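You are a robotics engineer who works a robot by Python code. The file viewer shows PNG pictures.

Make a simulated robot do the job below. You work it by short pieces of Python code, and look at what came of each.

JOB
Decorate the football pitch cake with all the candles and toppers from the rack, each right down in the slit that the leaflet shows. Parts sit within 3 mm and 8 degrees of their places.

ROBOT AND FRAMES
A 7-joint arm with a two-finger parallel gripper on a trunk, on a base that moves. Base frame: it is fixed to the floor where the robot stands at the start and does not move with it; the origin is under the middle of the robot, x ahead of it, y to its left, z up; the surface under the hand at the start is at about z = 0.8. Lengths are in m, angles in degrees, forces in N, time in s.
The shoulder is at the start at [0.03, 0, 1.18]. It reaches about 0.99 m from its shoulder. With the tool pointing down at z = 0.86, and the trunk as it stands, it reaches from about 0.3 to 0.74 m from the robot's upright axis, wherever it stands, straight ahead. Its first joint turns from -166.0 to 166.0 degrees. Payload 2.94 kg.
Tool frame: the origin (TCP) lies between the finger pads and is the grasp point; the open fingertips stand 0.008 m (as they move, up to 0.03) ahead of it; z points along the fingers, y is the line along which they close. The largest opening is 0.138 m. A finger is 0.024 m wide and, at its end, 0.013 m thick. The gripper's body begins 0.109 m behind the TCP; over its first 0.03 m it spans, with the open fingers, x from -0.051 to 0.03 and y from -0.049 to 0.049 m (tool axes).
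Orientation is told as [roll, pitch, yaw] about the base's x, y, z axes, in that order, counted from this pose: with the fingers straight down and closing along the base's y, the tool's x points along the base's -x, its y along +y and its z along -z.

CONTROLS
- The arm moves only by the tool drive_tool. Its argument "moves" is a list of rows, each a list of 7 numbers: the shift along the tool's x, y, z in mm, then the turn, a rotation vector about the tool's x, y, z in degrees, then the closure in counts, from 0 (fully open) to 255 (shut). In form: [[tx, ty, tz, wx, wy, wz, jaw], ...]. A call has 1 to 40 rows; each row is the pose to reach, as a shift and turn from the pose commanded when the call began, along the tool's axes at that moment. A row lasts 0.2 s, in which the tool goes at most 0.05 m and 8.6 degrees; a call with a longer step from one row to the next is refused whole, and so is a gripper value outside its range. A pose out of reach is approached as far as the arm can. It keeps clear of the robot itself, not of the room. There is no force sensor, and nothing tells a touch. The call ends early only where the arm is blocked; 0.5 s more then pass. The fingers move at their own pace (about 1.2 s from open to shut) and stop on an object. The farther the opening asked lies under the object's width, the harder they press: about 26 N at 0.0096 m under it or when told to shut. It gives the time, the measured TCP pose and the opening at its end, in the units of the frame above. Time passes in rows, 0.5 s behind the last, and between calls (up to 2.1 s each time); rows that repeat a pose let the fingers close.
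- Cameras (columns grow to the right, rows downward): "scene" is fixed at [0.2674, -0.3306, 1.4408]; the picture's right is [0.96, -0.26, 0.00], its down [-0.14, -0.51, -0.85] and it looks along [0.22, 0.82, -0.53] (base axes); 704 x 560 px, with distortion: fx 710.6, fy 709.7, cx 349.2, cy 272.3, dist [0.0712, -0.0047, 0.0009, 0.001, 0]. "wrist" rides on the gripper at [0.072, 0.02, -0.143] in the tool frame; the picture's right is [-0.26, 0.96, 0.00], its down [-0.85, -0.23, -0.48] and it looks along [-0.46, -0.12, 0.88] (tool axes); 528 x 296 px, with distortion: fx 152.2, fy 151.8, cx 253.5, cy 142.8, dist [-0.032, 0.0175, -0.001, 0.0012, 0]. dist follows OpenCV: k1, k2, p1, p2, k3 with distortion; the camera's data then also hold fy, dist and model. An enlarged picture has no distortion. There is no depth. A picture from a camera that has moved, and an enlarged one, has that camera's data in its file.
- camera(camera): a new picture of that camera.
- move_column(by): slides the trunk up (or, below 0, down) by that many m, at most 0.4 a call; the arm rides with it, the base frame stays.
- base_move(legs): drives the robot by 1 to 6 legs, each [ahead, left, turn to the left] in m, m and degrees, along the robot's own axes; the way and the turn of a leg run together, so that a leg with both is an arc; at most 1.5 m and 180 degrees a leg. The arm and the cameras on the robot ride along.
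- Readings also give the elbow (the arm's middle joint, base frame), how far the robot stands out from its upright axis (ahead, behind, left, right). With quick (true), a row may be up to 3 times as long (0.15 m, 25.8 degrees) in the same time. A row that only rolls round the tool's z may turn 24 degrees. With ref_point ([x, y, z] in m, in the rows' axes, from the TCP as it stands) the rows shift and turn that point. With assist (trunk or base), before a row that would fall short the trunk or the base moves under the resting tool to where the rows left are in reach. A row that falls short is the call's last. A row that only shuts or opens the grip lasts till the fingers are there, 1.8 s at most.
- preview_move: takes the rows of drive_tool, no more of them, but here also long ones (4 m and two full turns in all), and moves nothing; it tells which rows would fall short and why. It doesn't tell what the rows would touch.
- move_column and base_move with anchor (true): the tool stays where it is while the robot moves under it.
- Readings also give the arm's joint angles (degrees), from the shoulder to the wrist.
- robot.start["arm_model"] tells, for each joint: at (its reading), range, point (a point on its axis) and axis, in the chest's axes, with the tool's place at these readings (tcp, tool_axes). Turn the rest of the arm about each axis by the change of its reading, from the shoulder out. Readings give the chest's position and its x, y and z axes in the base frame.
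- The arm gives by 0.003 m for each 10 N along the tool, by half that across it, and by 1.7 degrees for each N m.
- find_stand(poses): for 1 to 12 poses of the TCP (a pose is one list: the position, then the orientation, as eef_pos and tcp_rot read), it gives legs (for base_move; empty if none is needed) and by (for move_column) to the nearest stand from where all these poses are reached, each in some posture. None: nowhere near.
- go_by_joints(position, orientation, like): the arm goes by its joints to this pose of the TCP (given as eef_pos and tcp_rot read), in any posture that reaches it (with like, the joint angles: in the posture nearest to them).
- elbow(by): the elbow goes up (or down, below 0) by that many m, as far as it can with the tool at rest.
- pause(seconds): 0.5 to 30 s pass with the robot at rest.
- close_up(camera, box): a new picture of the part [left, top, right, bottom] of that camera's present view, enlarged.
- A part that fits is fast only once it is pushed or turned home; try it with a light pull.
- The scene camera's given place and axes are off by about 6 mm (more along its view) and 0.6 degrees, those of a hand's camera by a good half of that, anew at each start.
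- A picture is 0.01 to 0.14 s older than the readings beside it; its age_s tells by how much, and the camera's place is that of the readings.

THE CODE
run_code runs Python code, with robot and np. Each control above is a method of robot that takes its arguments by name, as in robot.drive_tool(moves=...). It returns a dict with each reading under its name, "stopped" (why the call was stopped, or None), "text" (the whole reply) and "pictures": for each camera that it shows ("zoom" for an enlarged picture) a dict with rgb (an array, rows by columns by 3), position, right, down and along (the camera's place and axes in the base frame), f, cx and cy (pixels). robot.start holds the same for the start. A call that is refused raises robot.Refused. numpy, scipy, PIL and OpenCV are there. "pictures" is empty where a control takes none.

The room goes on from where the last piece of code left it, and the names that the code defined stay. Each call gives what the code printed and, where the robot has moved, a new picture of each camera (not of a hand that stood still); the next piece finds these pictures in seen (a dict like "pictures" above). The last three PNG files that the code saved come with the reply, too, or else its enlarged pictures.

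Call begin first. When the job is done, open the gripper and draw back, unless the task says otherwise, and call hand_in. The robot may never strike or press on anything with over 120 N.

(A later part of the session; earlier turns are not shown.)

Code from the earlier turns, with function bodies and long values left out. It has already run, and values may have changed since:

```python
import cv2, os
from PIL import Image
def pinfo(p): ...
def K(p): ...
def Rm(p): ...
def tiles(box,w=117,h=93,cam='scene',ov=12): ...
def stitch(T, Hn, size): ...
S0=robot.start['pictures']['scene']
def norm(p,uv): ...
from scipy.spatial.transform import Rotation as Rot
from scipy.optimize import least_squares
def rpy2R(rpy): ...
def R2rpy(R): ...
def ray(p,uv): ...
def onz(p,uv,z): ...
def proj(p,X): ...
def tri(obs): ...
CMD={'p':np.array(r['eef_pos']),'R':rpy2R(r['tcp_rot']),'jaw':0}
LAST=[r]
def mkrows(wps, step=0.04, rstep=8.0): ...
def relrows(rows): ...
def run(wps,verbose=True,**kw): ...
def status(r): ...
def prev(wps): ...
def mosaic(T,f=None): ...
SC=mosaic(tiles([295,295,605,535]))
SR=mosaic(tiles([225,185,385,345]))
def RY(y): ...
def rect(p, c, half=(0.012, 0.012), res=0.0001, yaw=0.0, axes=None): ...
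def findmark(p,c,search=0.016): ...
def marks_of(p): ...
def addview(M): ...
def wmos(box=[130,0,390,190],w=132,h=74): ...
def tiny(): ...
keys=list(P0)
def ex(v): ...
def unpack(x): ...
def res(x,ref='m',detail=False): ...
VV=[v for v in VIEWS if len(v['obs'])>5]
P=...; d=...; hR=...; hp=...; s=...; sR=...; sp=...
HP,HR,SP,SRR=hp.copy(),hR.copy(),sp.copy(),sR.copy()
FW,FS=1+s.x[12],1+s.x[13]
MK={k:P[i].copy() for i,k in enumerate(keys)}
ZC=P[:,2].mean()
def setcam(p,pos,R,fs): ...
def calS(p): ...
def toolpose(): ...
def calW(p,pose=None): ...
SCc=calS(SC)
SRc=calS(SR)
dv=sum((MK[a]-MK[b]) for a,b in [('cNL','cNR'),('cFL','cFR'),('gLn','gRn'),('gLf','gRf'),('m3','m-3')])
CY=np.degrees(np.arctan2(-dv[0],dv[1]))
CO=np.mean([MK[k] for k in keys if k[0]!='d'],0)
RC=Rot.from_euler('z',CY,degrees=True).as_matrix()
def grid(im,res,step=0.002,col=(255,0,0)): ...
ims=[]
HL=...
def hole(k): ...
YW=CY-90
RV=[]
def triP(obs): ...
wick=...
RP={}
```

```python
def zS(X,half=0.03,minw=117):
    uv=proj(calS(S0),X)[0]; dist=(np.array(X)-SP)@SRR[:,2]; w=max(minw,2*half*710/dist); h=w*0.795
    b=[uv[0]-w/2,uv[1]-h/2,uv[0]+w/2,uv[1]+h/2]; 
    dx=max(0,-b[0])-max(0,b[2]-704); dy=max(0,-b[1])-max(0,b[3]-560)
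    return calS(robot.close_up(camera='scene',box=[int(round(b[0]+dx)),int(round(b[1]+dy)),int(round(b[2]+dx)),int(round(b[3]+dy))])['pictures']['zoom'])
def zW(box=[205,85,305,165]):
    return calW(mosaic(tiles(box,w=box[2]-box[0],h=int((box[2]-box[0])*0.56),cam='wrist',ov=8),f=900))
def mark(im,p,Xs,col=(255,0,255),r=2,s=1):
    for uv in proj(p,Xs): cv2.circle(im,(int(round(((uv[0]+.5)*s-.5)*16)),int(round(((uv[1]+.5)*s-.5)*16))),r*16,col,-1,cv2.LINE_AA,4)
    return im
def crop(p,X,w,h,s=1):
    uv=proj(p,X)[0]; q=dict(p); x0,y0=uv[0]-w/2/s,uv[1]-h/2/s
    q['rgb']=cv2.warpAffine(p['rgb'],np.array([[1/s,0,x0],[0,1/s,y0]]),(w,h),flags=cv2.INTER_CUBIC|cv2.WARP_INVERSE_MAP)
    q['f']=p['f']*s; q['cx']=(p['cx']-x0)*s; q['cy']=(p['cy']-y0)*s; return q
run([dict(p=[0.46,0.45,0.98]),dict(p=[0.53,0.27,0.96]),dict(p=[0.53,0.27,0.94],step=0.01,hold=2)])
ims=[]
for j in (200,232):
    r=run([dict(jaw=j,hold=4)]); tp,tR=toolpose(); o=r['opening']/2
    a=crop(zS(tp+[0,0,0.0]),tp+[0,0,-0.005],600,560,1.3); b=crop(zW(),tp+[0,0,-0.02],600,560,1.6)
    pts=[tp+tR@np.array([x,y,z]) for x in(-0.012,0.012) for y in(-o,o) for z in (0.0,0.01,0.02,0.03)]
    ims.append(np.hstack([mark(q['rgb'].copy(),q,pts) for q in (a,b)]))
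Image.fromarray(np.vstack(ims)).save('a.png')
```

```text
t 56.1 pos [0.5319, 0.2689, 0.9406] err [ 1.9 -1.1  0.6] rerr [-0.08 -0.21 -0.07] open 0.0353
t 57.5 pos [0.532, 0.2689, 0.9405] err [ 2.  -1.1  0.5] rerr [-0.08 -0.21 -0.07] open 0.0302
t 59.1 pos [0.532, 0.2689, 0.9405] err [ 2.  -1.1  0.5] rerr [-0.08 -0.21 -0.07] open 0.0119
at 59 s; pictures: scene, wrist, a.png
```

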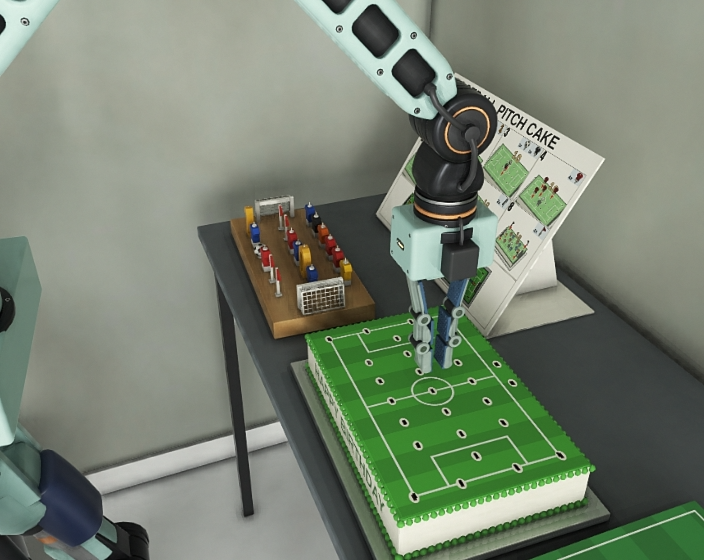

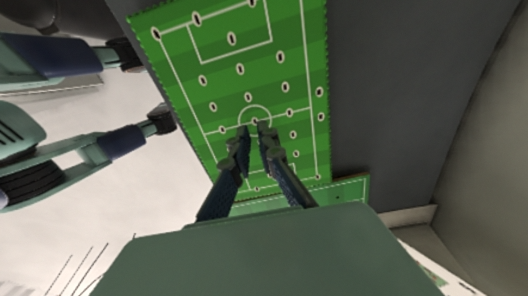

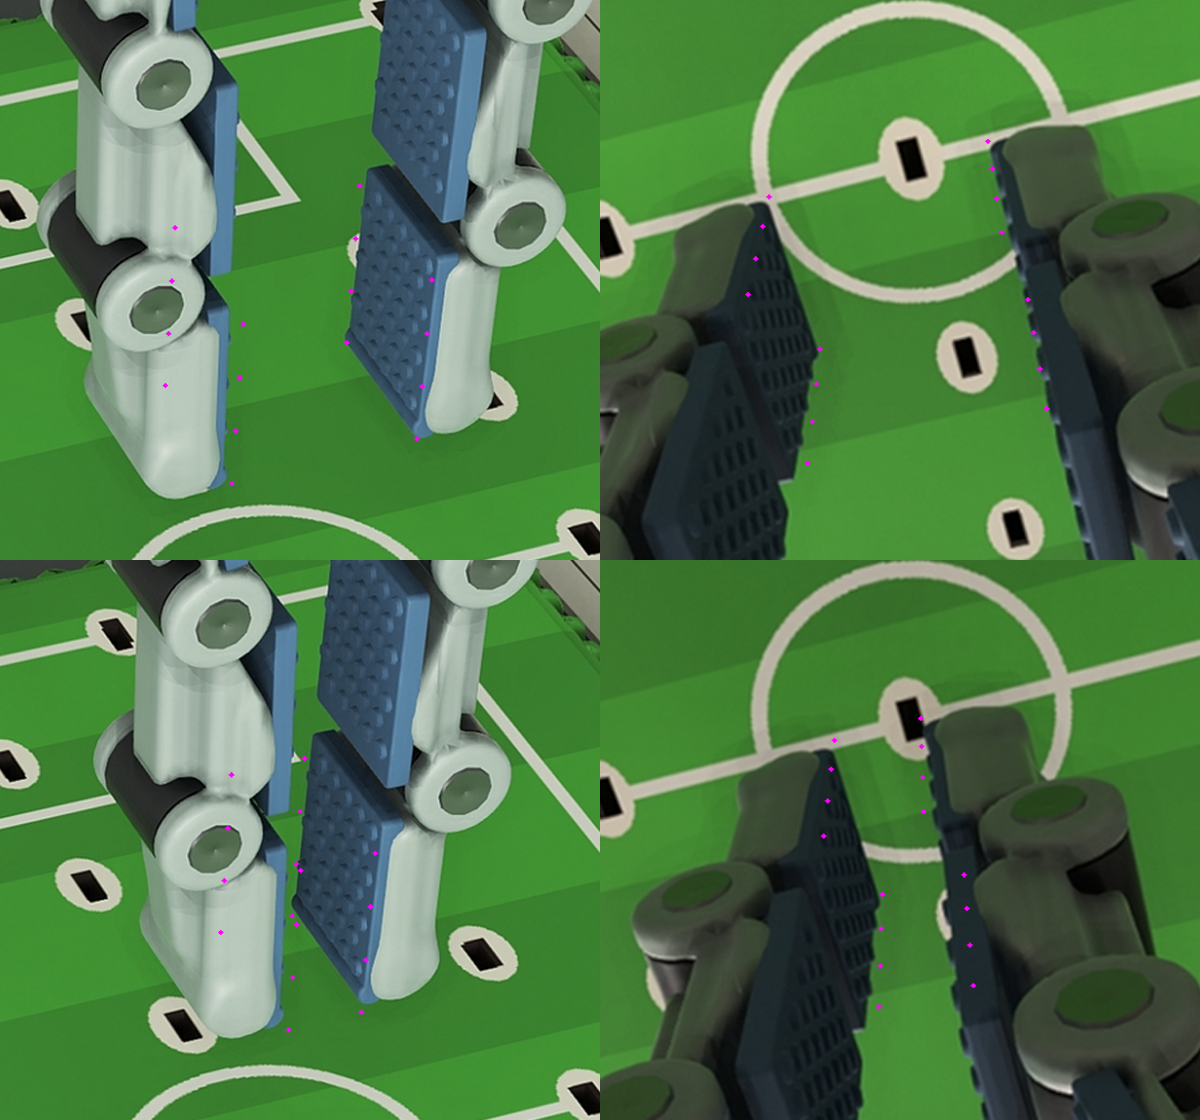

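```python
from scipy import ndimage as ni
def findmark2(p,c,search=0.012):
    im,A,H=rect(p,c,half=(search,search),res=0.0002,yaw=CY)
    f=im.astype(float); r_,g_,b_=f[...,0],f[...,1],f[...,2]
    bw=np.percentile(b_,96); bg=np.median(b_)
    if bw-bg<45: return None
    m=(b_>(bw+bg)/2).astype(np.uint8); mf=ni.binary_fill_holes(m).astype(np.uint8)
    mo=cv2.morphologyEx(mf,cv2.MORPH_OPEN,cv2.getStructuringElement(cv2.MORPH_ELLIPSE,(33,33)))
    n,lab,st,cen=cv2.connectedComponentsWithStats(mo)
    for i in range(1,n):
        ar=st[i,4]*0.04
        if 109<ar<122 and abs(st[i,2]*0.2-14.3)<0.7 and abs(st[i,3]*0.2-10.4)<0.7 and st[i,0]>2 and st[i,1]>2 and st[i,0]+st[i,2]<im.shape[1]-2 and st[i,1]+st[i,3]<im.shape[0]-2:
            q=H@np.r_[cen[i],1]; return q[:2]/q[2]
    return None
def resect(C,verbose=True):
    obs={}
    for k in keys:
        if (MK[k]-C['position'])@C['along']<0.02: continue
        uv=proj(C,MK[k])[0]
        if not(20<uv[0]<C['rgb'].shape[1]-20 and 20<uv[1]<C['rgb'].shape[0]-20): continue
        b=findmark2(C,MK[k])
        if b is not None: obs[k]=norm(C,b)[0]
    if len(obs)<2: return None
    Pm=np.array([MK[k] for k in obs]); O=np.array(list(obs.values()))
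    def f(x):
        tp=C['tp']+x[:3]; tR=ex(x[3:])@C['tR']; c=(Pm-tp-tR@HP)@(tR@HR)
        return np.r_[(c[:,:2]/c[:,2:]-O).ravel()/0.0002,x[:3]/0.0006,x[3:]/np.radians(0.08)]
    s=least_squares(f,np.zeros(6),x_scale=0.001,loss='soft_l1')
    tp=C['tp']+s.x[:3]; tR=ex(s.x[3:])@C['tR']
    if verbose: print(len(obs),'marks rms',round(np.sqrt(np.mean(s.fun[:-6]**2))*0.2,2),'true-cmd',(1000*(tp-CMD['p'])).round(2),np.degrees(Rot.from_matrix(tR@CMD['R'].T).as_rotvec()).round(2),'meas-cmd',(1000*(np.array(LAST[0]['eef_pos'])-CMD['p'])).round(1))
    return tp,tR
def wcake(): return calW(mosaic(tiles([170,10,340,150],w=170,h=95,cam='wrist',ov=20),f=600))
resect(wcake())
for dp in [(0,0,-0.01),(0.002,0,0),(-0.001,0,0),(-0.001,0,0),(0,0.001,0),(0,0.001,0),(0,-0.001,0),(0,0,0.01),(0,0,-0.01),(0,0.06,0),(0,0,-0.005)]:
    run([dict(p=CMD['p']+dp,hold=1)],verbose=False); print(dp,end=' '); resect(wcake())
tiny()
```

```text
13 marks rms 0.08 true-cmd [ 0.36 -0.56  0.21] [-0.13 -0.11 -0.01] meas-cmd [ 2.  -1.1  0.5]
(0, 0, -0.01) 12 marks rms 0.12 true-cmd [0.64 0.24 0.08] [-0.11 -0.05 -0.02] meas-cmd [ 0.3 -0.5  0.2]
(0.002, 0, 0) 12 marks rms 0.09 true-cmd [ 0.04 -0.57  0.39] [-0.12 -0.13 -0.01] meas-cmd [ 0.  -1.3  0.3]
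(-0.001, 0, 0) 12 marks rms 0.09 true-cmd [ 0.56 -0.49  0.3 ] [-0.09 -0.11 -0.01] meas-cmd [ 0.9 -1.2  0.3]
(-0.001, 0, 0) 12 marks rms 0.08 true-cmd [ 0.01 -0.04  0.48] [-0.12 -0.12 -0.02] meas-cmd [-0.2  0.1  0.5]
(0, 0.001, 0) 12 marks rms 0.07 true-cmd [ 0.24 -0.66  0.52] [-0.12 -0.15 -0.02] meas-cmd [ 0.3  0.1 -0.2]
(0, 0.001, 0) 13 marks rms 0.11 true-cmd [-0.21 -0.07 -0.33] [-0.11 -0.08 -0.  ] meas-cmd [-0.5  0.2 -0.9]
(0, -0.001, 0) 12 marks rms 0.09 true-cmd [-0.25 -0.1  -0.11] [-0.11 -0.11 -0.01] meas-cmd [ 0.6 -0.6 -0.2]
(0, 0, 0.01) 12 marks rms 0.1 true-cmd [-0.37 -0.39 -0.38] [-0.12 -0.21 -0.  ] meas-cmd [-1.3 -0.3 -0.2]
(0, 0, -0.01) 13 marks rms 0.16 true-cmd [-0.03 -0.23  0.5 ] [-0.06 -0.07 -0.02] meas-cmd [-0.8  0.   0.2]
(0, 0.06, 0) 10 marks rms 0.09 true-cmd [-0.54  0.55  0.14] [-0.32 -0.07 -0.05] meas-cmd [-1.2  0.6 -1.1]
(0, 0, -0.005) 9 marks rms 0.1 true-cmd [-0.62  0.94 -0.11] [-0.13 -0.06 -0.02] meas-cmd [-0.8  0.6 -0.9]
at 66 s; pictures: scene, wrist, t.png
```

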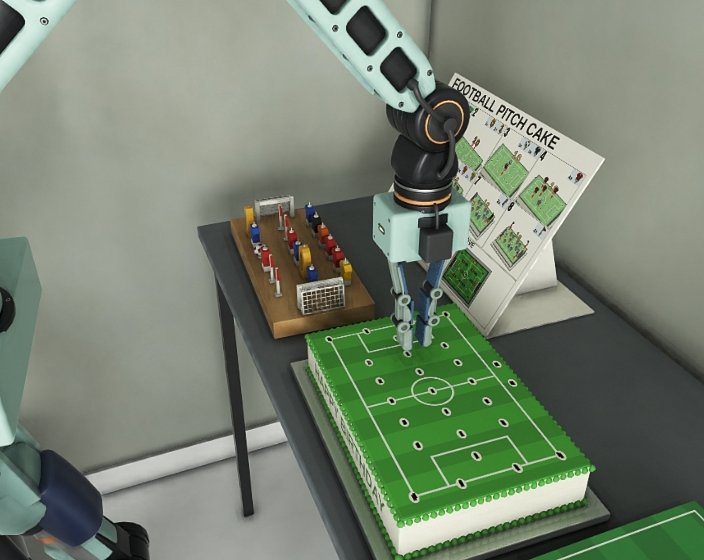

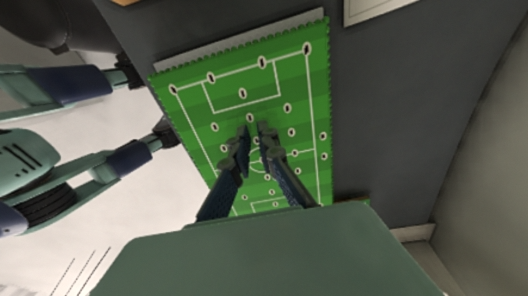

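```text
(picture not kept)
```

```python
def toolpose():
    r=LAST[0]
    return CMD['p']+0.4*(np.array(r['eef_pos'])-CMD['p']), Rot.from_matrix([CMD['R'],rpy2R(r['tcp_rot'])]).mean().as_matrix()
GR={'flagA':(-1,0),'flagB':(-1,1),'redN':(-1,2),'ball':(-1,3),'blueN':(-1,4),'one':(-1,5),'blueM2':(0,0),'zero':(0,1),'blueM1':(0,2),'redM':(0,3),'flagC':(0,4),'flagD':(0,5),'yellow':(1,0),'redF2':(1,1),'redF1':(1,2),'orange':(1,3),'black':(1,4),'blueF':(1,5)}
def gxy(k): return np.array([GR[k][0]*0.055,(GR[k][1]-2.5)*0.041,0])
def Rz(d): return Rot.from_euler('z',d,degrees=True).as_matrix()
def fr(x): return np.concatenate([(np.r_[x[:2],0]+Rz(x[2])@gxy(k)-RP[k]+(np.array([0,0.0005,0]) if wick[k][1]==1 else 0))[:2] for k in RP])*1000
s2=least_squares(fr,[0.445,0.686,3.7]); print(s2.x,s2.fun.round(1))
RO=np.r_[s2.x[:2],0.8287]; RYAW=s2.x[2]; RR_=Rz(RYAW)
def slot(k): return RO+RR_@gxy(k)
TIP=0.028
ZS=0.985  # travel height of the TCP
p=slot('one')
run([dict(p=[*CMD['p'][:2],ZS],jaw=200),dict(p=[p[0],p[1],ZS],R=RY(RYAW-90)),dict(p=p+[0,0,0.10],step=0.02,hold=2)])
def both(X,pts=[],sS=2.0,sW=2.0,w=500,h=500,box=[205,85,305,165]):
    a=crop(zS(X),X,w,h,sS); b=crop(zW(box),X,w,h,sW)
    return np.hstack([mark(q['rgb'].copy(),q,pts) if len(pts) else q['rgb'] for q in (a,b)]),a,b
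def save(im,n='a.png'): Image.fromarray(im).save(n)
im,a,b=both(p+[0,0,0.04],[p+[0,0,0.06],p+[0,0,0.054],p],sS=1.6,sW=1.6,box=[205,70,305,150]); save(im)
```

```text
[0.4456 0.6861 3.7371] [-0.  -0.3  0.1 -0.1  0.1  0.1 -0.1 -0.1 -0.   0.1  0.1  0.1  0.   0.2 -0.1  0.1  0.   0.  -0.1 -0.4 -0.   0.3]
t 69.9 pos [0.3851, 0.7853, 0.9282] err [ 1.1  0.5 -0.5] rerr [-0.09 -0.21 -0.14] open 0.0301
at 70 s; pictures: scene, wrist, a.png
```

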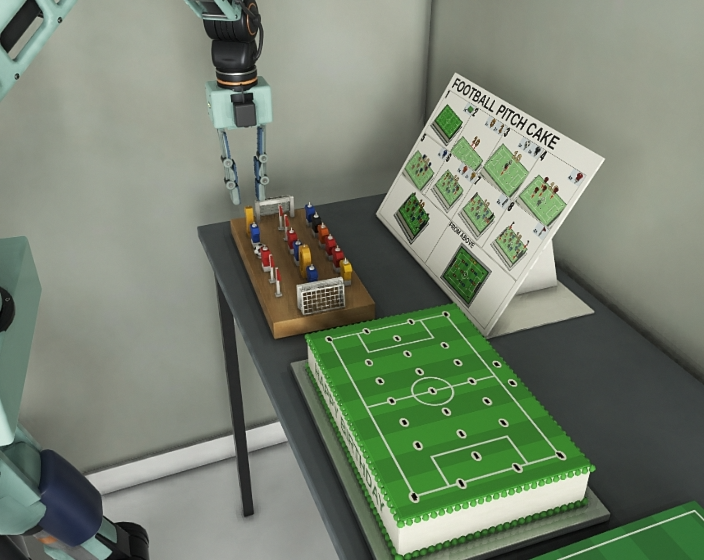

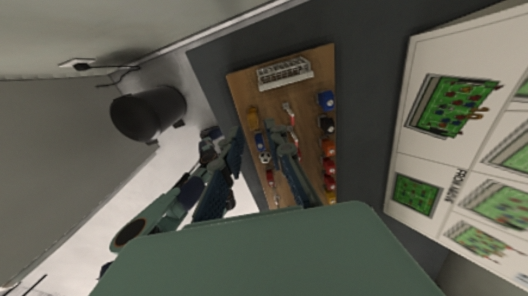

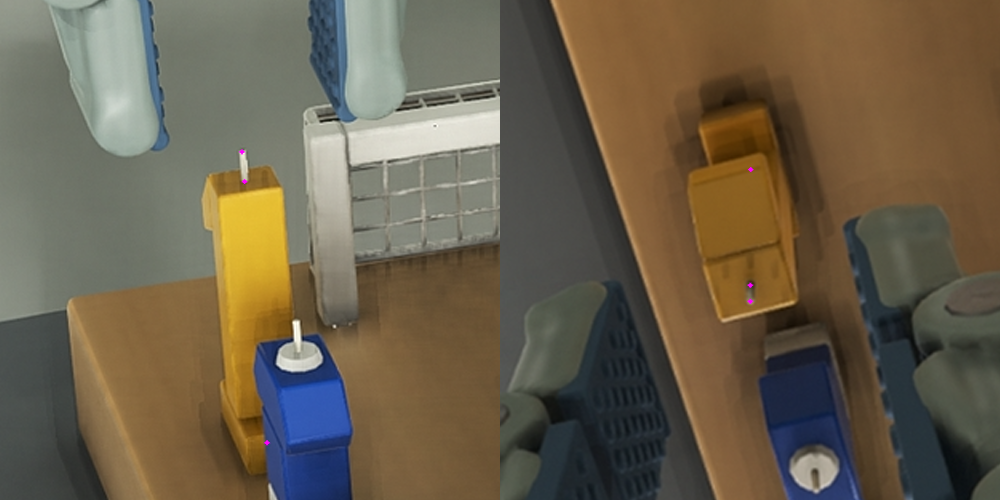

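```python
GH=0.052
run([dict(p=p+[0,0,GH+0.01],step=0.015),dict(p=p+[0,0,GH],step=0.005,hold=1)])
run([dict(jaw=222),dict(jaw=255,hold=2)])
im,a,b=both(p+[0,0,0.04],[p+[0,0,0.06],p+[0,0,0.054]],sS=1.6,sW=1.6,box=[205,90,305,170]); save(im)
```

```text
t 71.3 pos [0.3838, 0.7843, 0.881] err [-0.2 -0.5  0.3] rerr [-0.09 -0.21 -0.14] open 0.0301
t 72.6 pos [0.3837, 0.7844, 0.8808] err [-0.3 -0.4  0.1] rerr [-0.09 -0.21 -0.14] open 0.0121
at 73 s; pictures: scene, wrist, a.png
```

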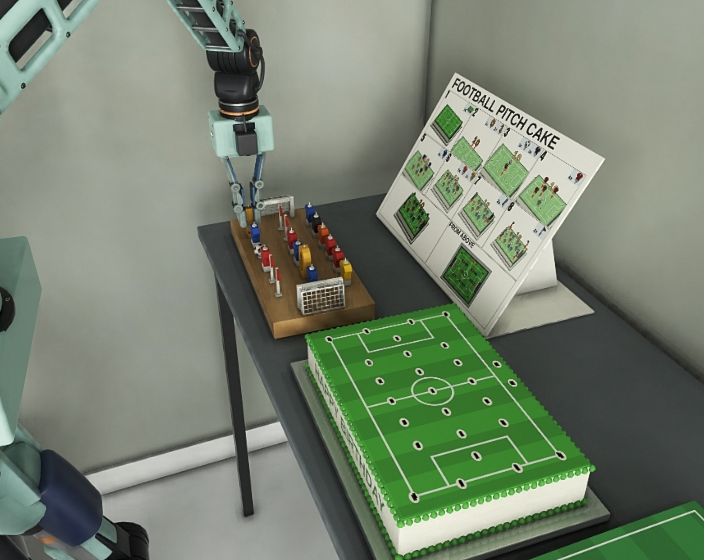

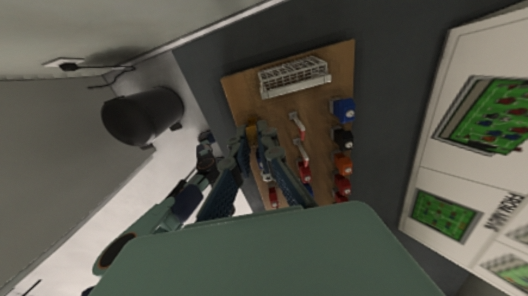

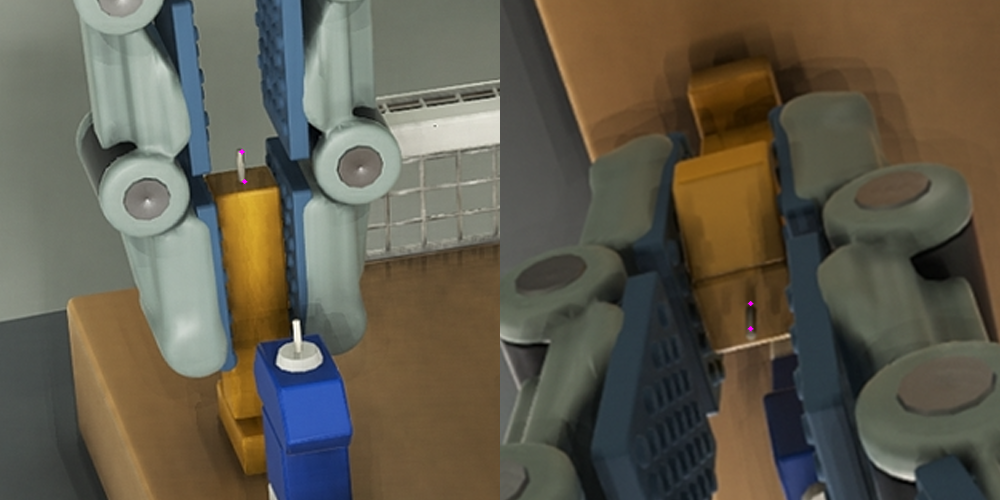

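```python
run([dict(p=p+[0,0,GH+0.02],step=0.004),dict(p=[p[0],p[1],ZS],step=0.02)])
h=hole('d1')
run([dict(p=[h[0],h[1],ZS],R=RY(YW),step=0.035),dict(p=h+[0,0,GH+0.03],step=0.01,hold=2)])
pose=resect(wcake()); tp,tR=pose or toolpose()
base=tp+tR@[0,0,GH]
im,a,b=both(h+[0,0,0.025],[h,base,base+[0,0,-0.01],base+[0,0,0.06]],sS=1.3,sW=1.6,w=600,h=600,box=[205,80,305,160]); save(im)
```

```text
t 75.1 pos [0.3839, 0.7855, 0.9845] err [-0.1  0.7 -0.5] rerr [-0.09 -0.21 -0.14] open 0.0121
t 79.7 pos [0.6263, 0.2936, 0.9534] err [ 0.2 -0.2 -0. ] rerr [-0.1  -0.01  0.13] open 0.0121
7 marks rms 0.08 true-cmd [0.37 0.02 0.28] [-0.14  0.02  0.05] meas-cmd [ 0.2 -0.2 -0. ]
at 80 s; pictures: scene, wrist, a.png
```

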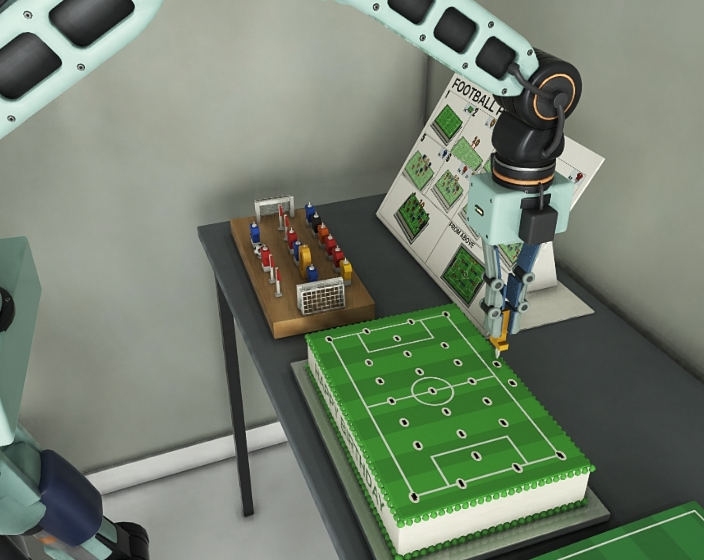

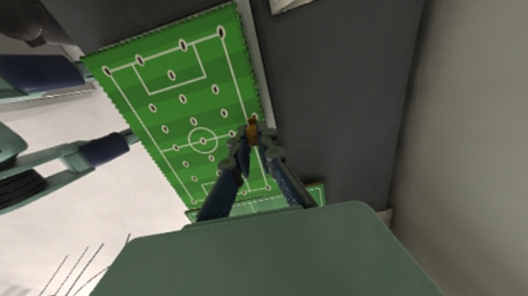

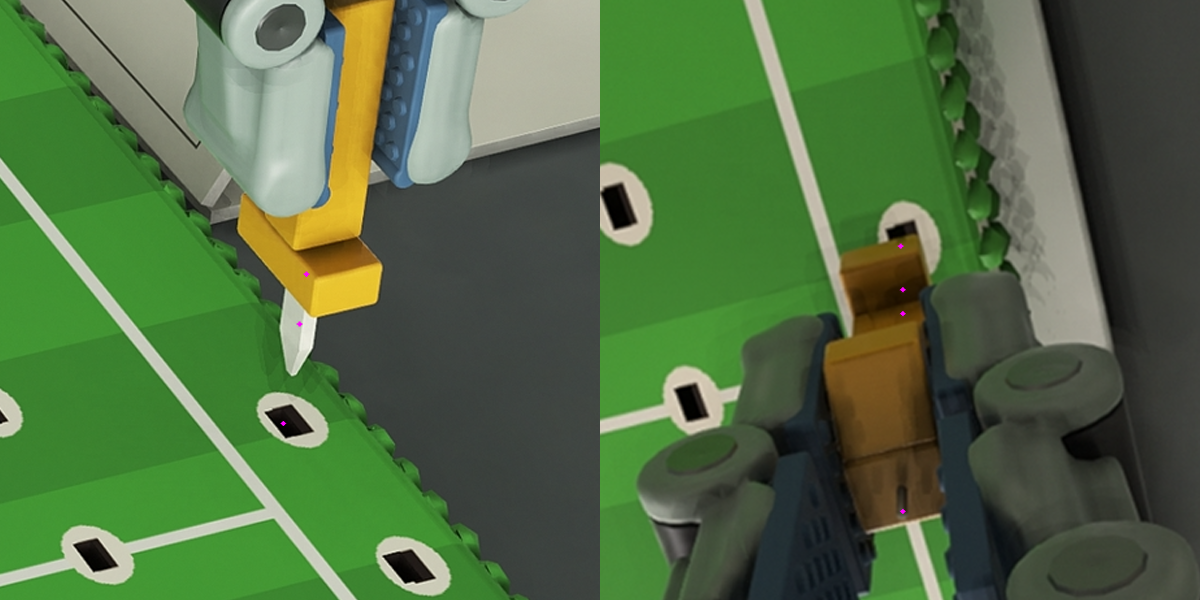

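```python
PEG=0.020
run([dict(p=h+[0,0,GH+PEG+0.002],step=0.004,hold=1)])
pose=resect(wcake()); tp,tR=pose or toolpose()
base=tp+tR@[0,0,GH]
z=zS(h+[0,0,0.01]); a=crop(z,h+[0,0,0.005],400,400,3); 
ia=mark(a['rgb'].copy(),a,[h,h+[0,0,0.002],base+tR@[0,0,PEG]])
run([dict(p=h+[0,0,GH+PEG-0.006],step=0.002,hold=1)])
z=zS(h+[0,0,0.01]); a=crop(z,h+[0,0,0.005],400,400,3); 
save(np.hstack([ia,a['rgb']]))
```

```text
t 80.8 pos [0.6258, 0.2932, 0.9457] err [-0.3 -0.6  0.3] rerr [-0.11  0.09  0.13] open 0.0121
7 marks rms 0.1 true-cmd [0.32 0.4  0.32] [-0.15  0.08  0.04] meas-cmd [-0.3 -0.6  0.3]
t 81.9 pos [0.6268, 0.2955, 0.937] err [ 0.7  1.7 -0.4] rerr [-0.1  -0.01  0.13] open 0.0121
at 82 s; pictures: scene, wrist, a.png
```

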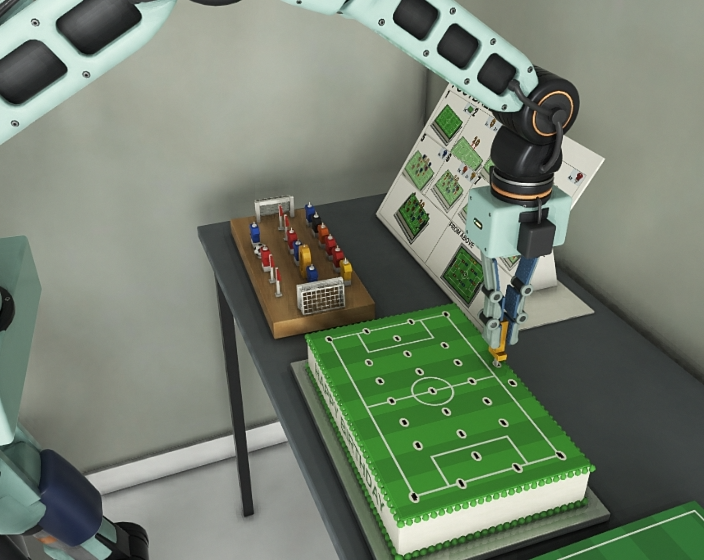

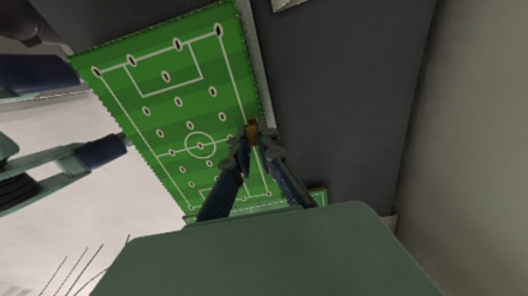

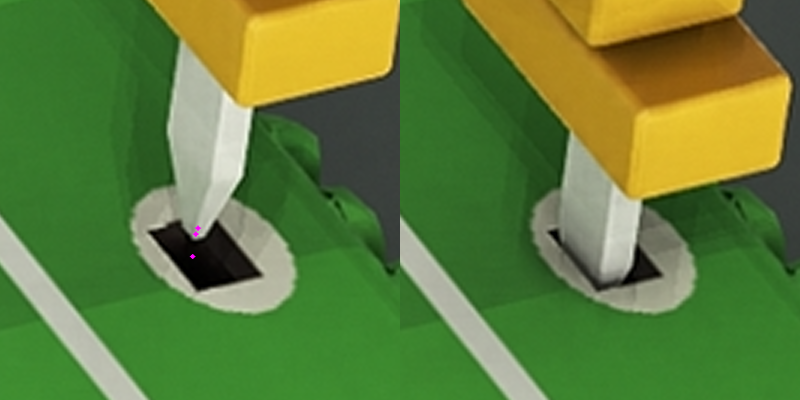

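```python
ims=[]
for dz in (0.004,0.0,-0.002):
    run([dict(p=h+[0,0,GH+dz],step=0.002,hold=1)])
    pose=resect(wcake())
    a=crop(zS(h+[0,0,0.01]),h+[0,0,0.008],400,400,2); 
    ims.append(mark(a['rgb'].copy(),a,[h+RC@[sx*0.006,-0.0125,0] for sx in (-1,1)]))
save(np.hstack(ims))
```

```text
t 83.2 pos [0.6262, 0.2927, 0.9266] err [ 0.1 -1.1 -0.8] rerr [-0.01  0.1   0.03] open 0.0121
5 marks rms 0.11 true-cmd [-0.01 -0.5  -0.11] [-0.04  0.08  0.  ] meas-cmd [ 0.1 -1.1 -0.8]
t 83.9 pos [0.6264, 0.2936, 0.9227] err [ 0.3 -0.2 -0.7] rerr [-0.11  0.09  0.13] open 0.0121
4 marks rms 0.06 true-cmd [0.09 0.12 0.23] [-0.06  0.1   0.04] meas-cmd [ 0.3 -0.2 -0.7]
t 84.7 pos [0.6264, 0.2933, 0.9216] err [ 0.3 -0.5  0.2] rerr [-0.1  -0.01  0.03] open 0.0121
4 marks rms 0.06 true-cmd [ 0.13 -0.12  0.98] [-0.07  0.05  0.01] meas-cmd [ 0.3 -0.5  0.2]
at 85 s; pictures: scene, wrist, a.png
```

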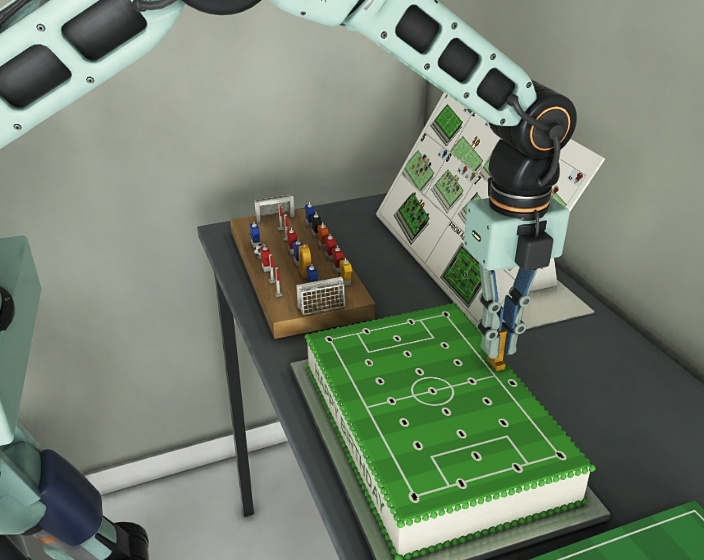

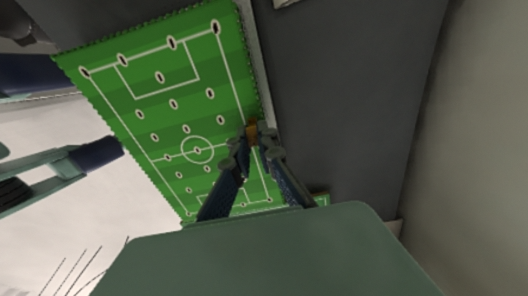

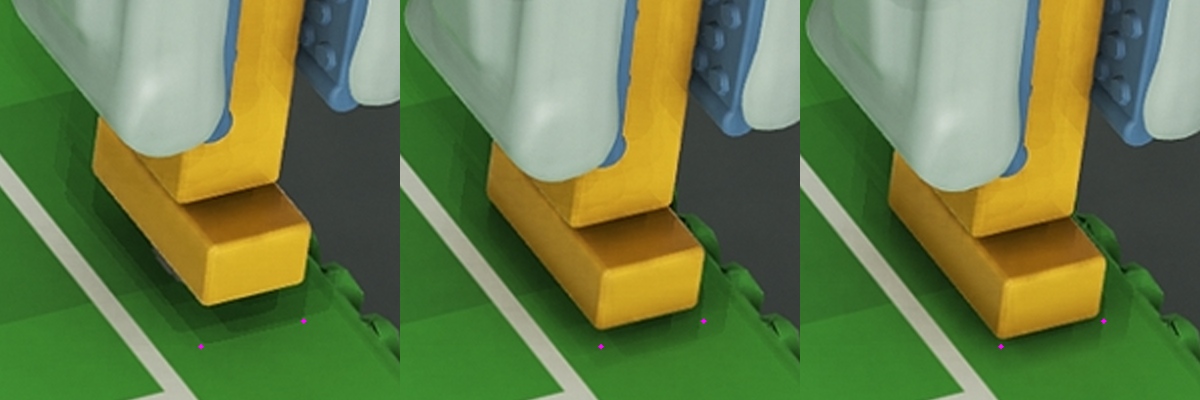

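```python
ims=[]
for dz in (-0.0035,-0.005):
    run([dict(p=h+[0,0,GH+dz],step=0.002,hold=1)])
    pose=resect(wcake())
    a=crop(zS(h+[0,0,0.01]),h+[0,0,0.008],400,400,2); 
    ims.append(mark(a['rgb'].copy(),a,[h+RC@[sx*0.006,-0.0125,0] for sx in (-1,1)]))
save(np.hstack(ims))
```

```text
t 85.2 pos [0.6263, 0.2933, 0.9216] err [ 0.2 -0.5  1.7] rerr [-0.1  -0.01  0.13] open 0.0121
4 marks rms 0.08 true-cmd [ 0.07 -0.05  2.44] [-0.09  0.07  0.03] meas-cmd [ 0.2 -0.5  1.7]
t 86.4 pos [0.6271, 0.2931, 0.9185] err [ 1.  -0.7  0.1] rerr [-0.01  0.1   0.03] open 0.0121
4 marks rms 0.06 true-cmd [-0.11  0.04  4.02] [-0.02  0.11  0.02] meas-cmd [ 1.  -0.7  0.1]
at 86 s; pictures: scene, wrist, a.png
```

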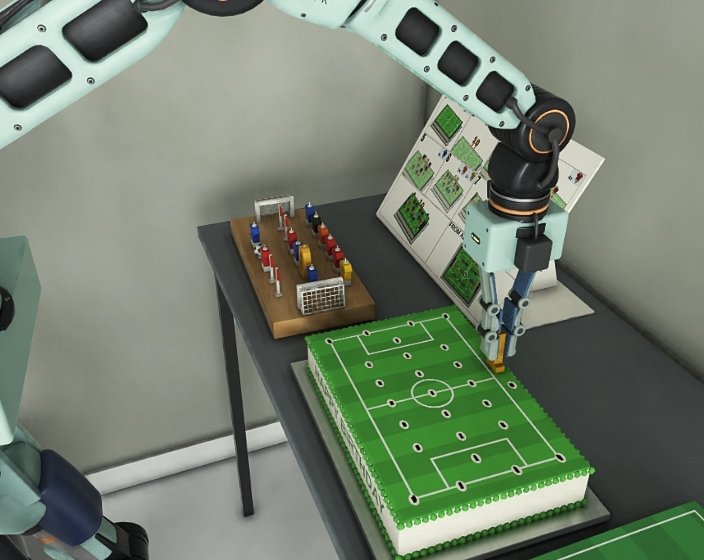

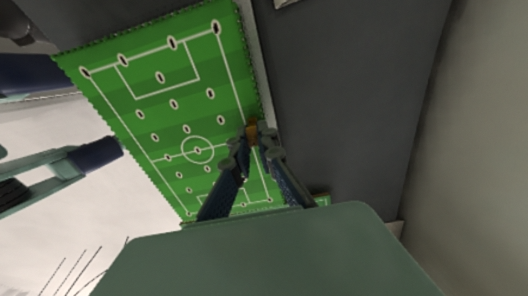

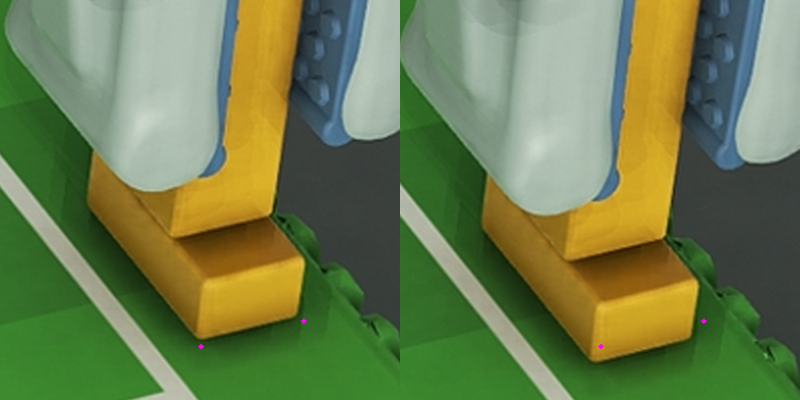

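```python
def cakecheck(box=[320,305,575,510]):
    z=calS(robot.close_up(camera='scene',box=box)['pictures']['zoom']); o={}
    for k in keys:
        b=findmark2(z,MK[k])
        if b is not None: o[k]=1000*RC.T@(onz(z,[b],MK[k][2])[0]-MK[k])
    A=np.array(list(o.values()))
    print('cake shift (as seen in plane)',len(o),'mean',A.mean(0)[:2].round(2),'max',np.abs(A).max(0)[:2].round(2))
    return o
o=cakecheck(); print({k:v[:2].round(1) for k,v in o.items()})
run([dict(p=h+[0,0,GH-0.001],step=0.002,hold=2)])
pose=resect(wcake())
o=cakecheck(); print({k:v[:2].round(1) for k,v in o.items()})
a=crop(zS(h+[0,0,0.01]),h+[0,0,0.008],400,400,2); save(mark(a['rgb'].copy(),a,[h+RC@[sx*0.006,-0.0125,0] for sx in (-1,1)]))
```

```text
cake shift (as seen in plane) 25 mean [-1.85 -3.14] max [2.42 4.  ]
{'cNL': array([-1.3, -4. ]), 'gLn': array([-1.7, -4. ]), 'gLf': array([-2., -4.]), 'm3': array([-1.9, -3.8]), 'm2': array([-1.9, -3.6]), 'm1': array([-1.9, -3.4]), 'm0': array([-1.8, -3.2]), 'm-1': array([-1.8, -3. ]), 'm-2': array([-1.9, -2.7]), 'm-3': array([-1.8, -2.5]), 'n2': array([-1.6, -3.7]), 'n1': array([-1.6, -3.4]), 'n0': array([-1.5, -3.1]), 'n-1': array([-1.5, -2.9]), 'n-2': array([-1.6, -2.8]), 'f2': array([-2.2, -3.6]), 'f1': array([-2.2, -3.4]), 'f0': array([-2.2, -3.2]), 'f-1': array([-2.1, -2.9]), 'f-2': array([-2.1, -2.7]), 'd0': array([-2.4, -3.1]), 'cNR': array([-1.3, -2.4]), 'gRn': array([-1.6, -2.4]), 'gRf': array([-2. , -2.3]), 'cFR': array([-2.3, -2.4])}
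t 87.3 pos [0.6262, 0.2931, 0.9208] err [ 0.1 -0.7 -1.6] rerr [-0.1  -0.01  0.03] open 0.0121
4 marks rms 0.05 true-cmd [-0.1  -0.08 -0.02] [-0.07  0.05  0.01] meas-cmd [ 0.1 -0.7 -1.6]
cake shift (as seen in plane) 25 mean [-0.5  -0.66] max [0.65 0.93]
{'cNL': array([-0.4, -0.9]), 'gLn': array([-0.5, -0.9]), 'gLf': array([-0.5, -0.8]), 'm3': array([-0.5, -0.9]), 'm2': array([-0.5, -0.8]), 'm1': array([-0.5, -0.7]), 'm0': array([-0.5, -0.7]), 'm-1': array([-0.5, -0.6]), 'm-2': array([-0.5, -0.6]), 'm-3': array([-0.5, -0.5]), 'n2': array([-0.4, -0.8]), 'n1': array([-0.4, -0.7]), 'n0': array([-0.4, -0.6]), 'n-1': array([-0.4, -0.6]), 'n-2': array([-0.4, -0.6]), 'f2': array([-0.6, -0.8]), 'f1': array([-0.6, -0.7]), 'f0': array([-0.6, -0.7]), 'f-1': array([-0.6, -0.6]), 'f-2': array([-0.5, -0.5]), 'd0': array([-0.6, -0.7]), 'cNR': array([-0.4, -0.4]), 'gRn': array([-0.4, -0.4]), 'gRf': array([-0.5, -0.5]), 'cFR': array([-0.6, -0.5])}
at 87 s; pictures: scene, wrist, a.png
```

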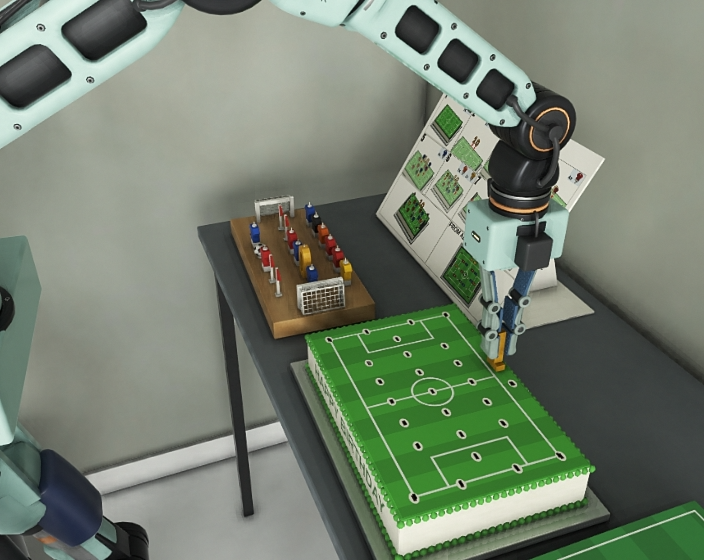

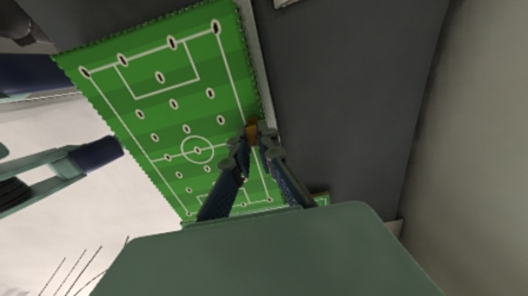

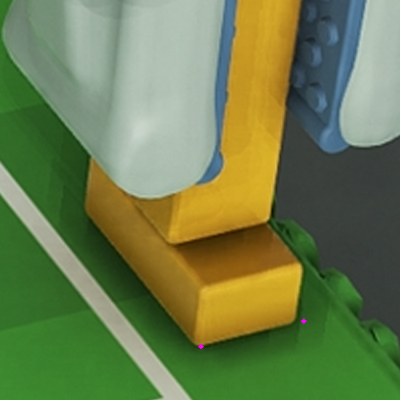

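```python
run([dict(jaw=200,hold=1),dict(p=h+[0,0,GH+0.04],step=0.01),dict(p=[h[0],h[1],ZS+0.01],step=0.02,hold=1)])
o=cakecheck()
pts=[h+RC@[sx*0.006,-0.0125,0] for sx in (-1,1)]+[h+[0,0,0.06],h+[0,0,0.054]]
im,a,b=both(h+[0,0,0.03],pts,sS=1.5,sW=1.8,w=560,h=560,box=[205,70,305,150]); save(im)
```

```text
t 89.9 pos [0.6253, 0.2943, 0.9929] err [-0.8  0.5 -2.1] rerr [-0.1  -0.01  0.13] open 0.0302
cake shift (as seen in plane) 26 mean [-0.23 -0.15] max [0.31 0.27]
at 90 s; pictures: scene, wrist, a.png
```

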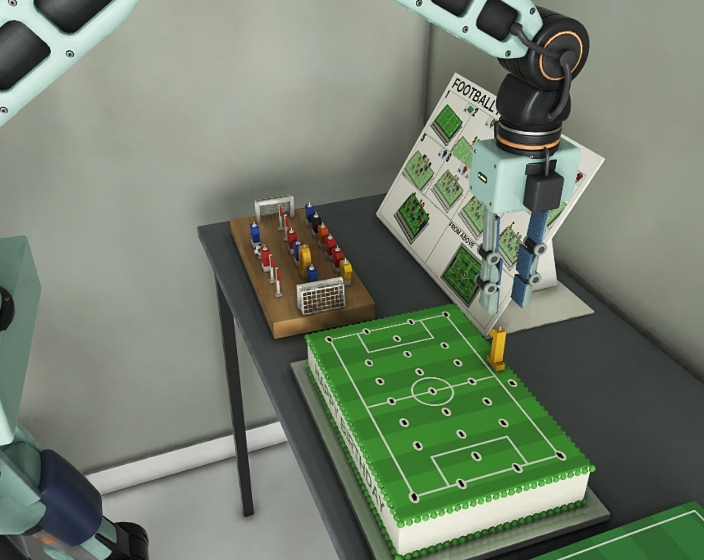

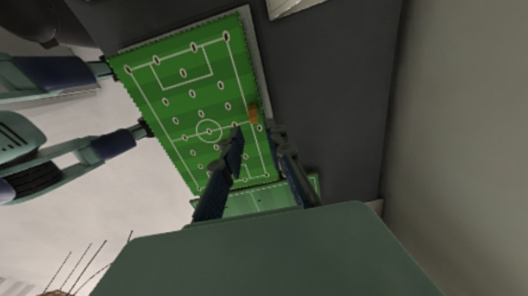

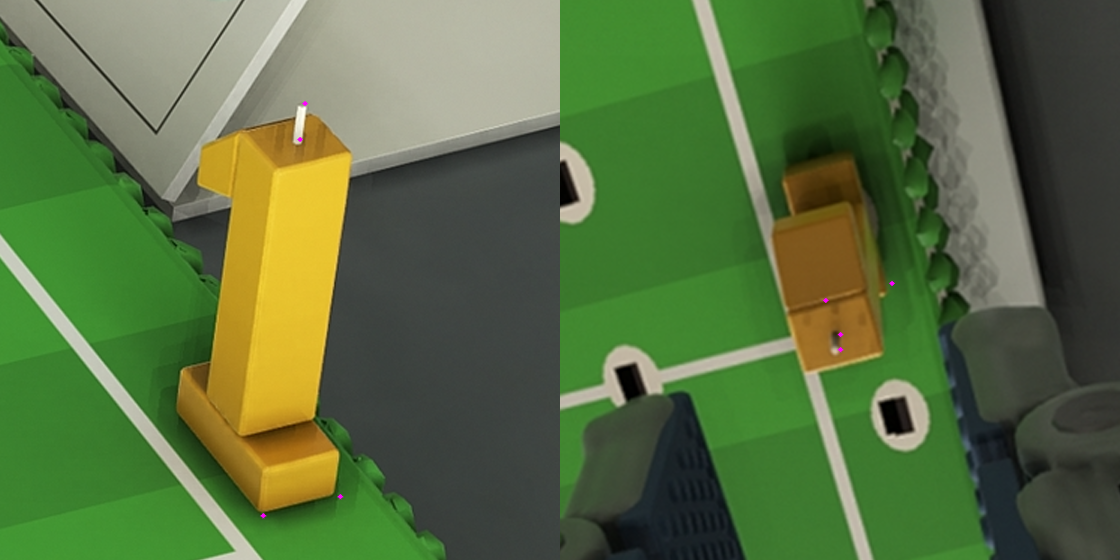

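```python
ST={}
def pick(k,gh,yaw=None,jaw=200,pos=None,pre=222):
    p=slot(k) if pos is None else pos; yaw=RYAW-90 if yaw is None else yaw
    run([dict(p=[*CMD['p'][:2],max(ZS,CMD['p'][2])],jaw=jaw),dict(p=[p[0],p[1],ZS],R=RY(yaw)),dict(p=p+[0,0,0.105],step=0.02,hold=1),dict(p=p+[0,0,gh+0.01],step=0.015),dict(p=p+[0,0,gh],step=0.005,hold=1)],verbose=False)
    r=run([dict(jaw=pre),dict(jaw=255,hold=2)])
    ST.update(k=k,gh=gh,jaw=jaw,w=r['opening'])
    r=run([dict(p=p+[0,0,gh+0.02],step=0.004),dict(p=[p[0],p[1],ZS+0.01],step=0.02)],verbose=False)
    print('lifted',r['opening'])
def hover(hk,yaw=None,zt=None,off=(0,0),look=True):
    h=hole(hk); gh=ST['gh']; yaw=YW if yaw is None else yaw
    zt=zt or ZC+gh+PEG+0.075
    ST.update(h=h,hk=hk,off=RC@np.r_[off,0]); q=h+ST['off']
    run([dict(p=[*CMD['p'][:2],zt],step=0.03),dict(p=[q[0],q[1],zt],R=RY(yaw),step=0.035),dict(p=q+[0,0,gh+PEG+0.012],step=0.015),dict(p=q+[0,0,gh+PEG+0.002],step=0.004,hold=1)])
    if look: return lookhover()
def lookhover():
    h=ST['h']; gh=ST['gh']
    pose=resect(wcake()); tp,tR=pose or toolpose(); base=tp+tR@[0,0,gh]
    z=zS(h+[0,0,0.025]); a=crop(z,h+[0,0,0.006],360,440,2.5); a2=crop(z,h+[0,0,0.03],360,440,0.9)
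    b=crop(zW([205,90,305,170]),base+[0,0,0.02],360,440,1.5)
    im=np.hstack([mark(a['rgb'].copy(),a,[h,h+[0,0,0.002]]),a2['rgb'],mark(b['rgb'].copy(),b,[h,base+[0,0,0.0395]])])
    ST['zs']=z; save(im); return im
pick('zero',0.052); hover('d0')
```

```text
t 96.4 pos [0.4489, 0.6251, 0.8793] err [-0.7  0.3 -1.4] rerr [-0.11  0.09 -0.04] open 0.0122
lifted 0.0122
t 103.4 pos [0.6289, 0.2563, 0.9467] err [-0.2 -0.6  1.2] rerr [-0.19 -0.12  0.13] open 0.0122
6 marks rms 0.1 true-cmd [-0.03 -0.38  0.38] [-0.2  -0.02  0.1 ] meas-cmd [-0.2 -0.6  1.2]
at 103 s; pictures: scene, wrist, a.png
```

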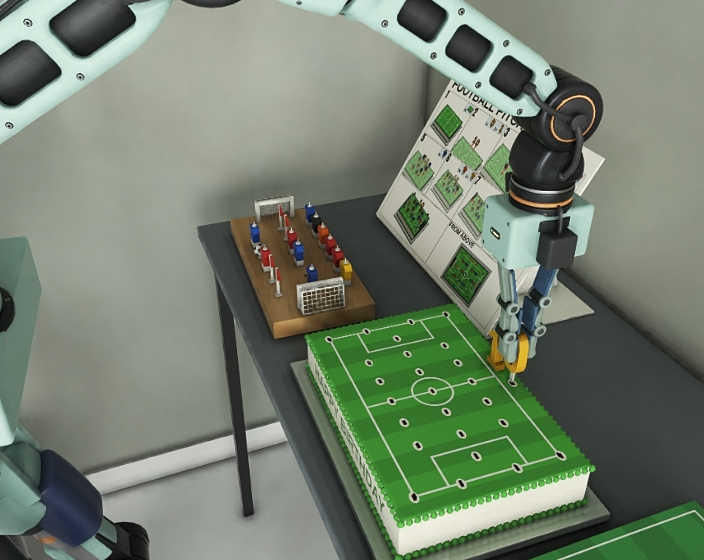

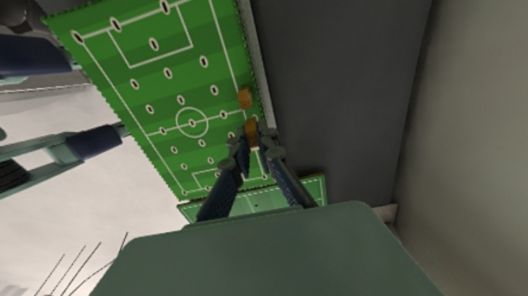

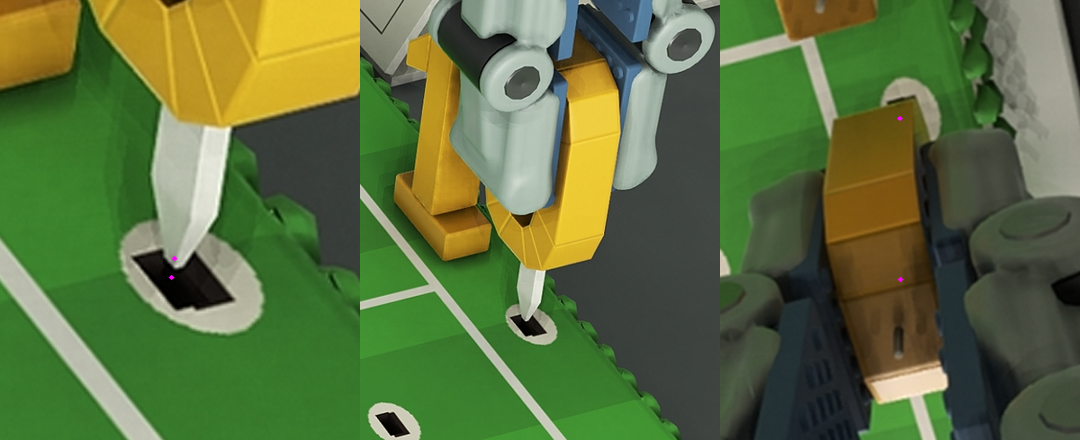

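```python
def insert(push=0.0025,top=0.0395):
    h=ST['h']; q=h+ST['off']; gh=ST['gh']
    r=run([dict(p=q+[0,0,gh+PEG-0.006],step=0.002,hold=1)],verbose=False)
    pose=resect(wcake(),verbose=False) or toolpose()
    e=1000*(pose[0]-CMD['p']); print('entry err',e.round(1))
    if e[2]>1.8:
        run([dict(p=q+[0,0,gh+PEG+0.003],step=0.004,hold=1)]); raise RuntimeError('resistance at entry')
    r=run([dict(p=q+[0,0,gh+0.002],step=0.003),dict(p=q+[0,0,gh-push],step=0.0015,hold=1)],verbose=False)
    pose=resect(wcake(),verbose=False) or toolpose()
    dz=1000*(pose[0][2]-h[2]-gh); print('pushed: err',(1000*(pose[0]-CMD['p'])).round(1),'height over nominal seat',round(dz,2))
    return dz
def release(top=0.0395,jaw=None,pts=[]):
    h=ST['h']; q=h+ST['off']; gh=ST['gh']
    run([dict(p=q+[0,0,gh-0.001],hold=1),dict(jaw=jaw or ST['jaw'],hold=1),dict(p=q+[0,0,gh+0.04],step=0.01),dict(p=[q[0],q[1],ZS+0.015],step=0.02,hold=1)],verbose=False)
    pose=resect(wcake(),verbose=False) or toolpose()
    a=crop(zS(h+[0,0,0.03]),h+[0,0,top/2],400,440,1.3); b=crop(calW(zW([205,65,305,120]),pose),h+[0,0,top/2],400,440,2.0)
    P_=[h+[0,0,top]]+pts
    im=np.hstack([mark(x['rgb'].copy(),x,P_) for x in (a,b)]); save(im,'b.png'); return im
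dz=insert()
if dz<0.3: release(0.06)
```

```text
entry err [ 0.5 -0.4  0.3]
pushed: err [ 0.4 -0.5  1.6] height over nominal seat -0.87
at 110 s; pictures: scene, wrist, b.png
```

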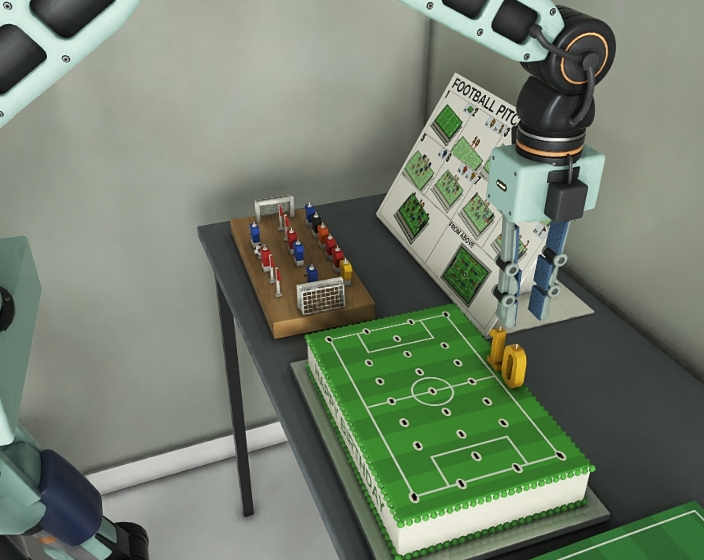

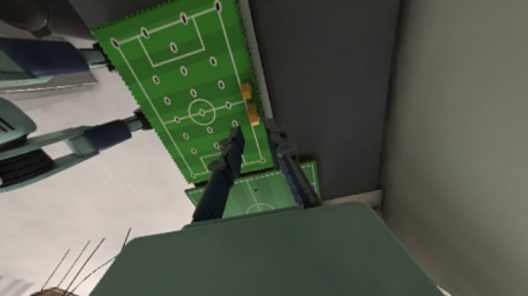

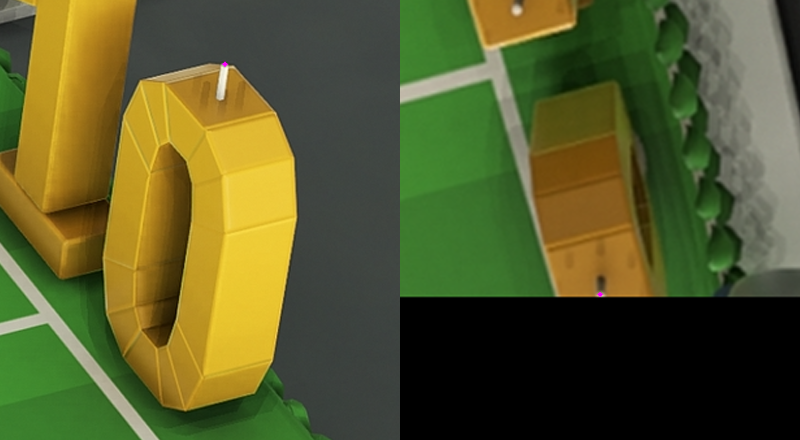

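```python
p=slot('ball')
run([dict(jaw=180),dict(p=[p[0],p[1],ZS+0.01],R=RY(RYAW-90)),dict(p=p+[0,0,0.10],step=0.02,hold=2)])
im,a,b=both(p+[0,0,0.014],[p+[0,0,0.014],p],sS=3,sW=3,box=[210,75,298,124]); save(im)
```

```text
t 114.4 pos [0.3885, 0.7035, 0.9287] err [-0.9  0.5  0. ] rerr [-0.09 -0.21 -0.04] open 0.0406
at 114 s; pictures: scene, wrist, a.png
```

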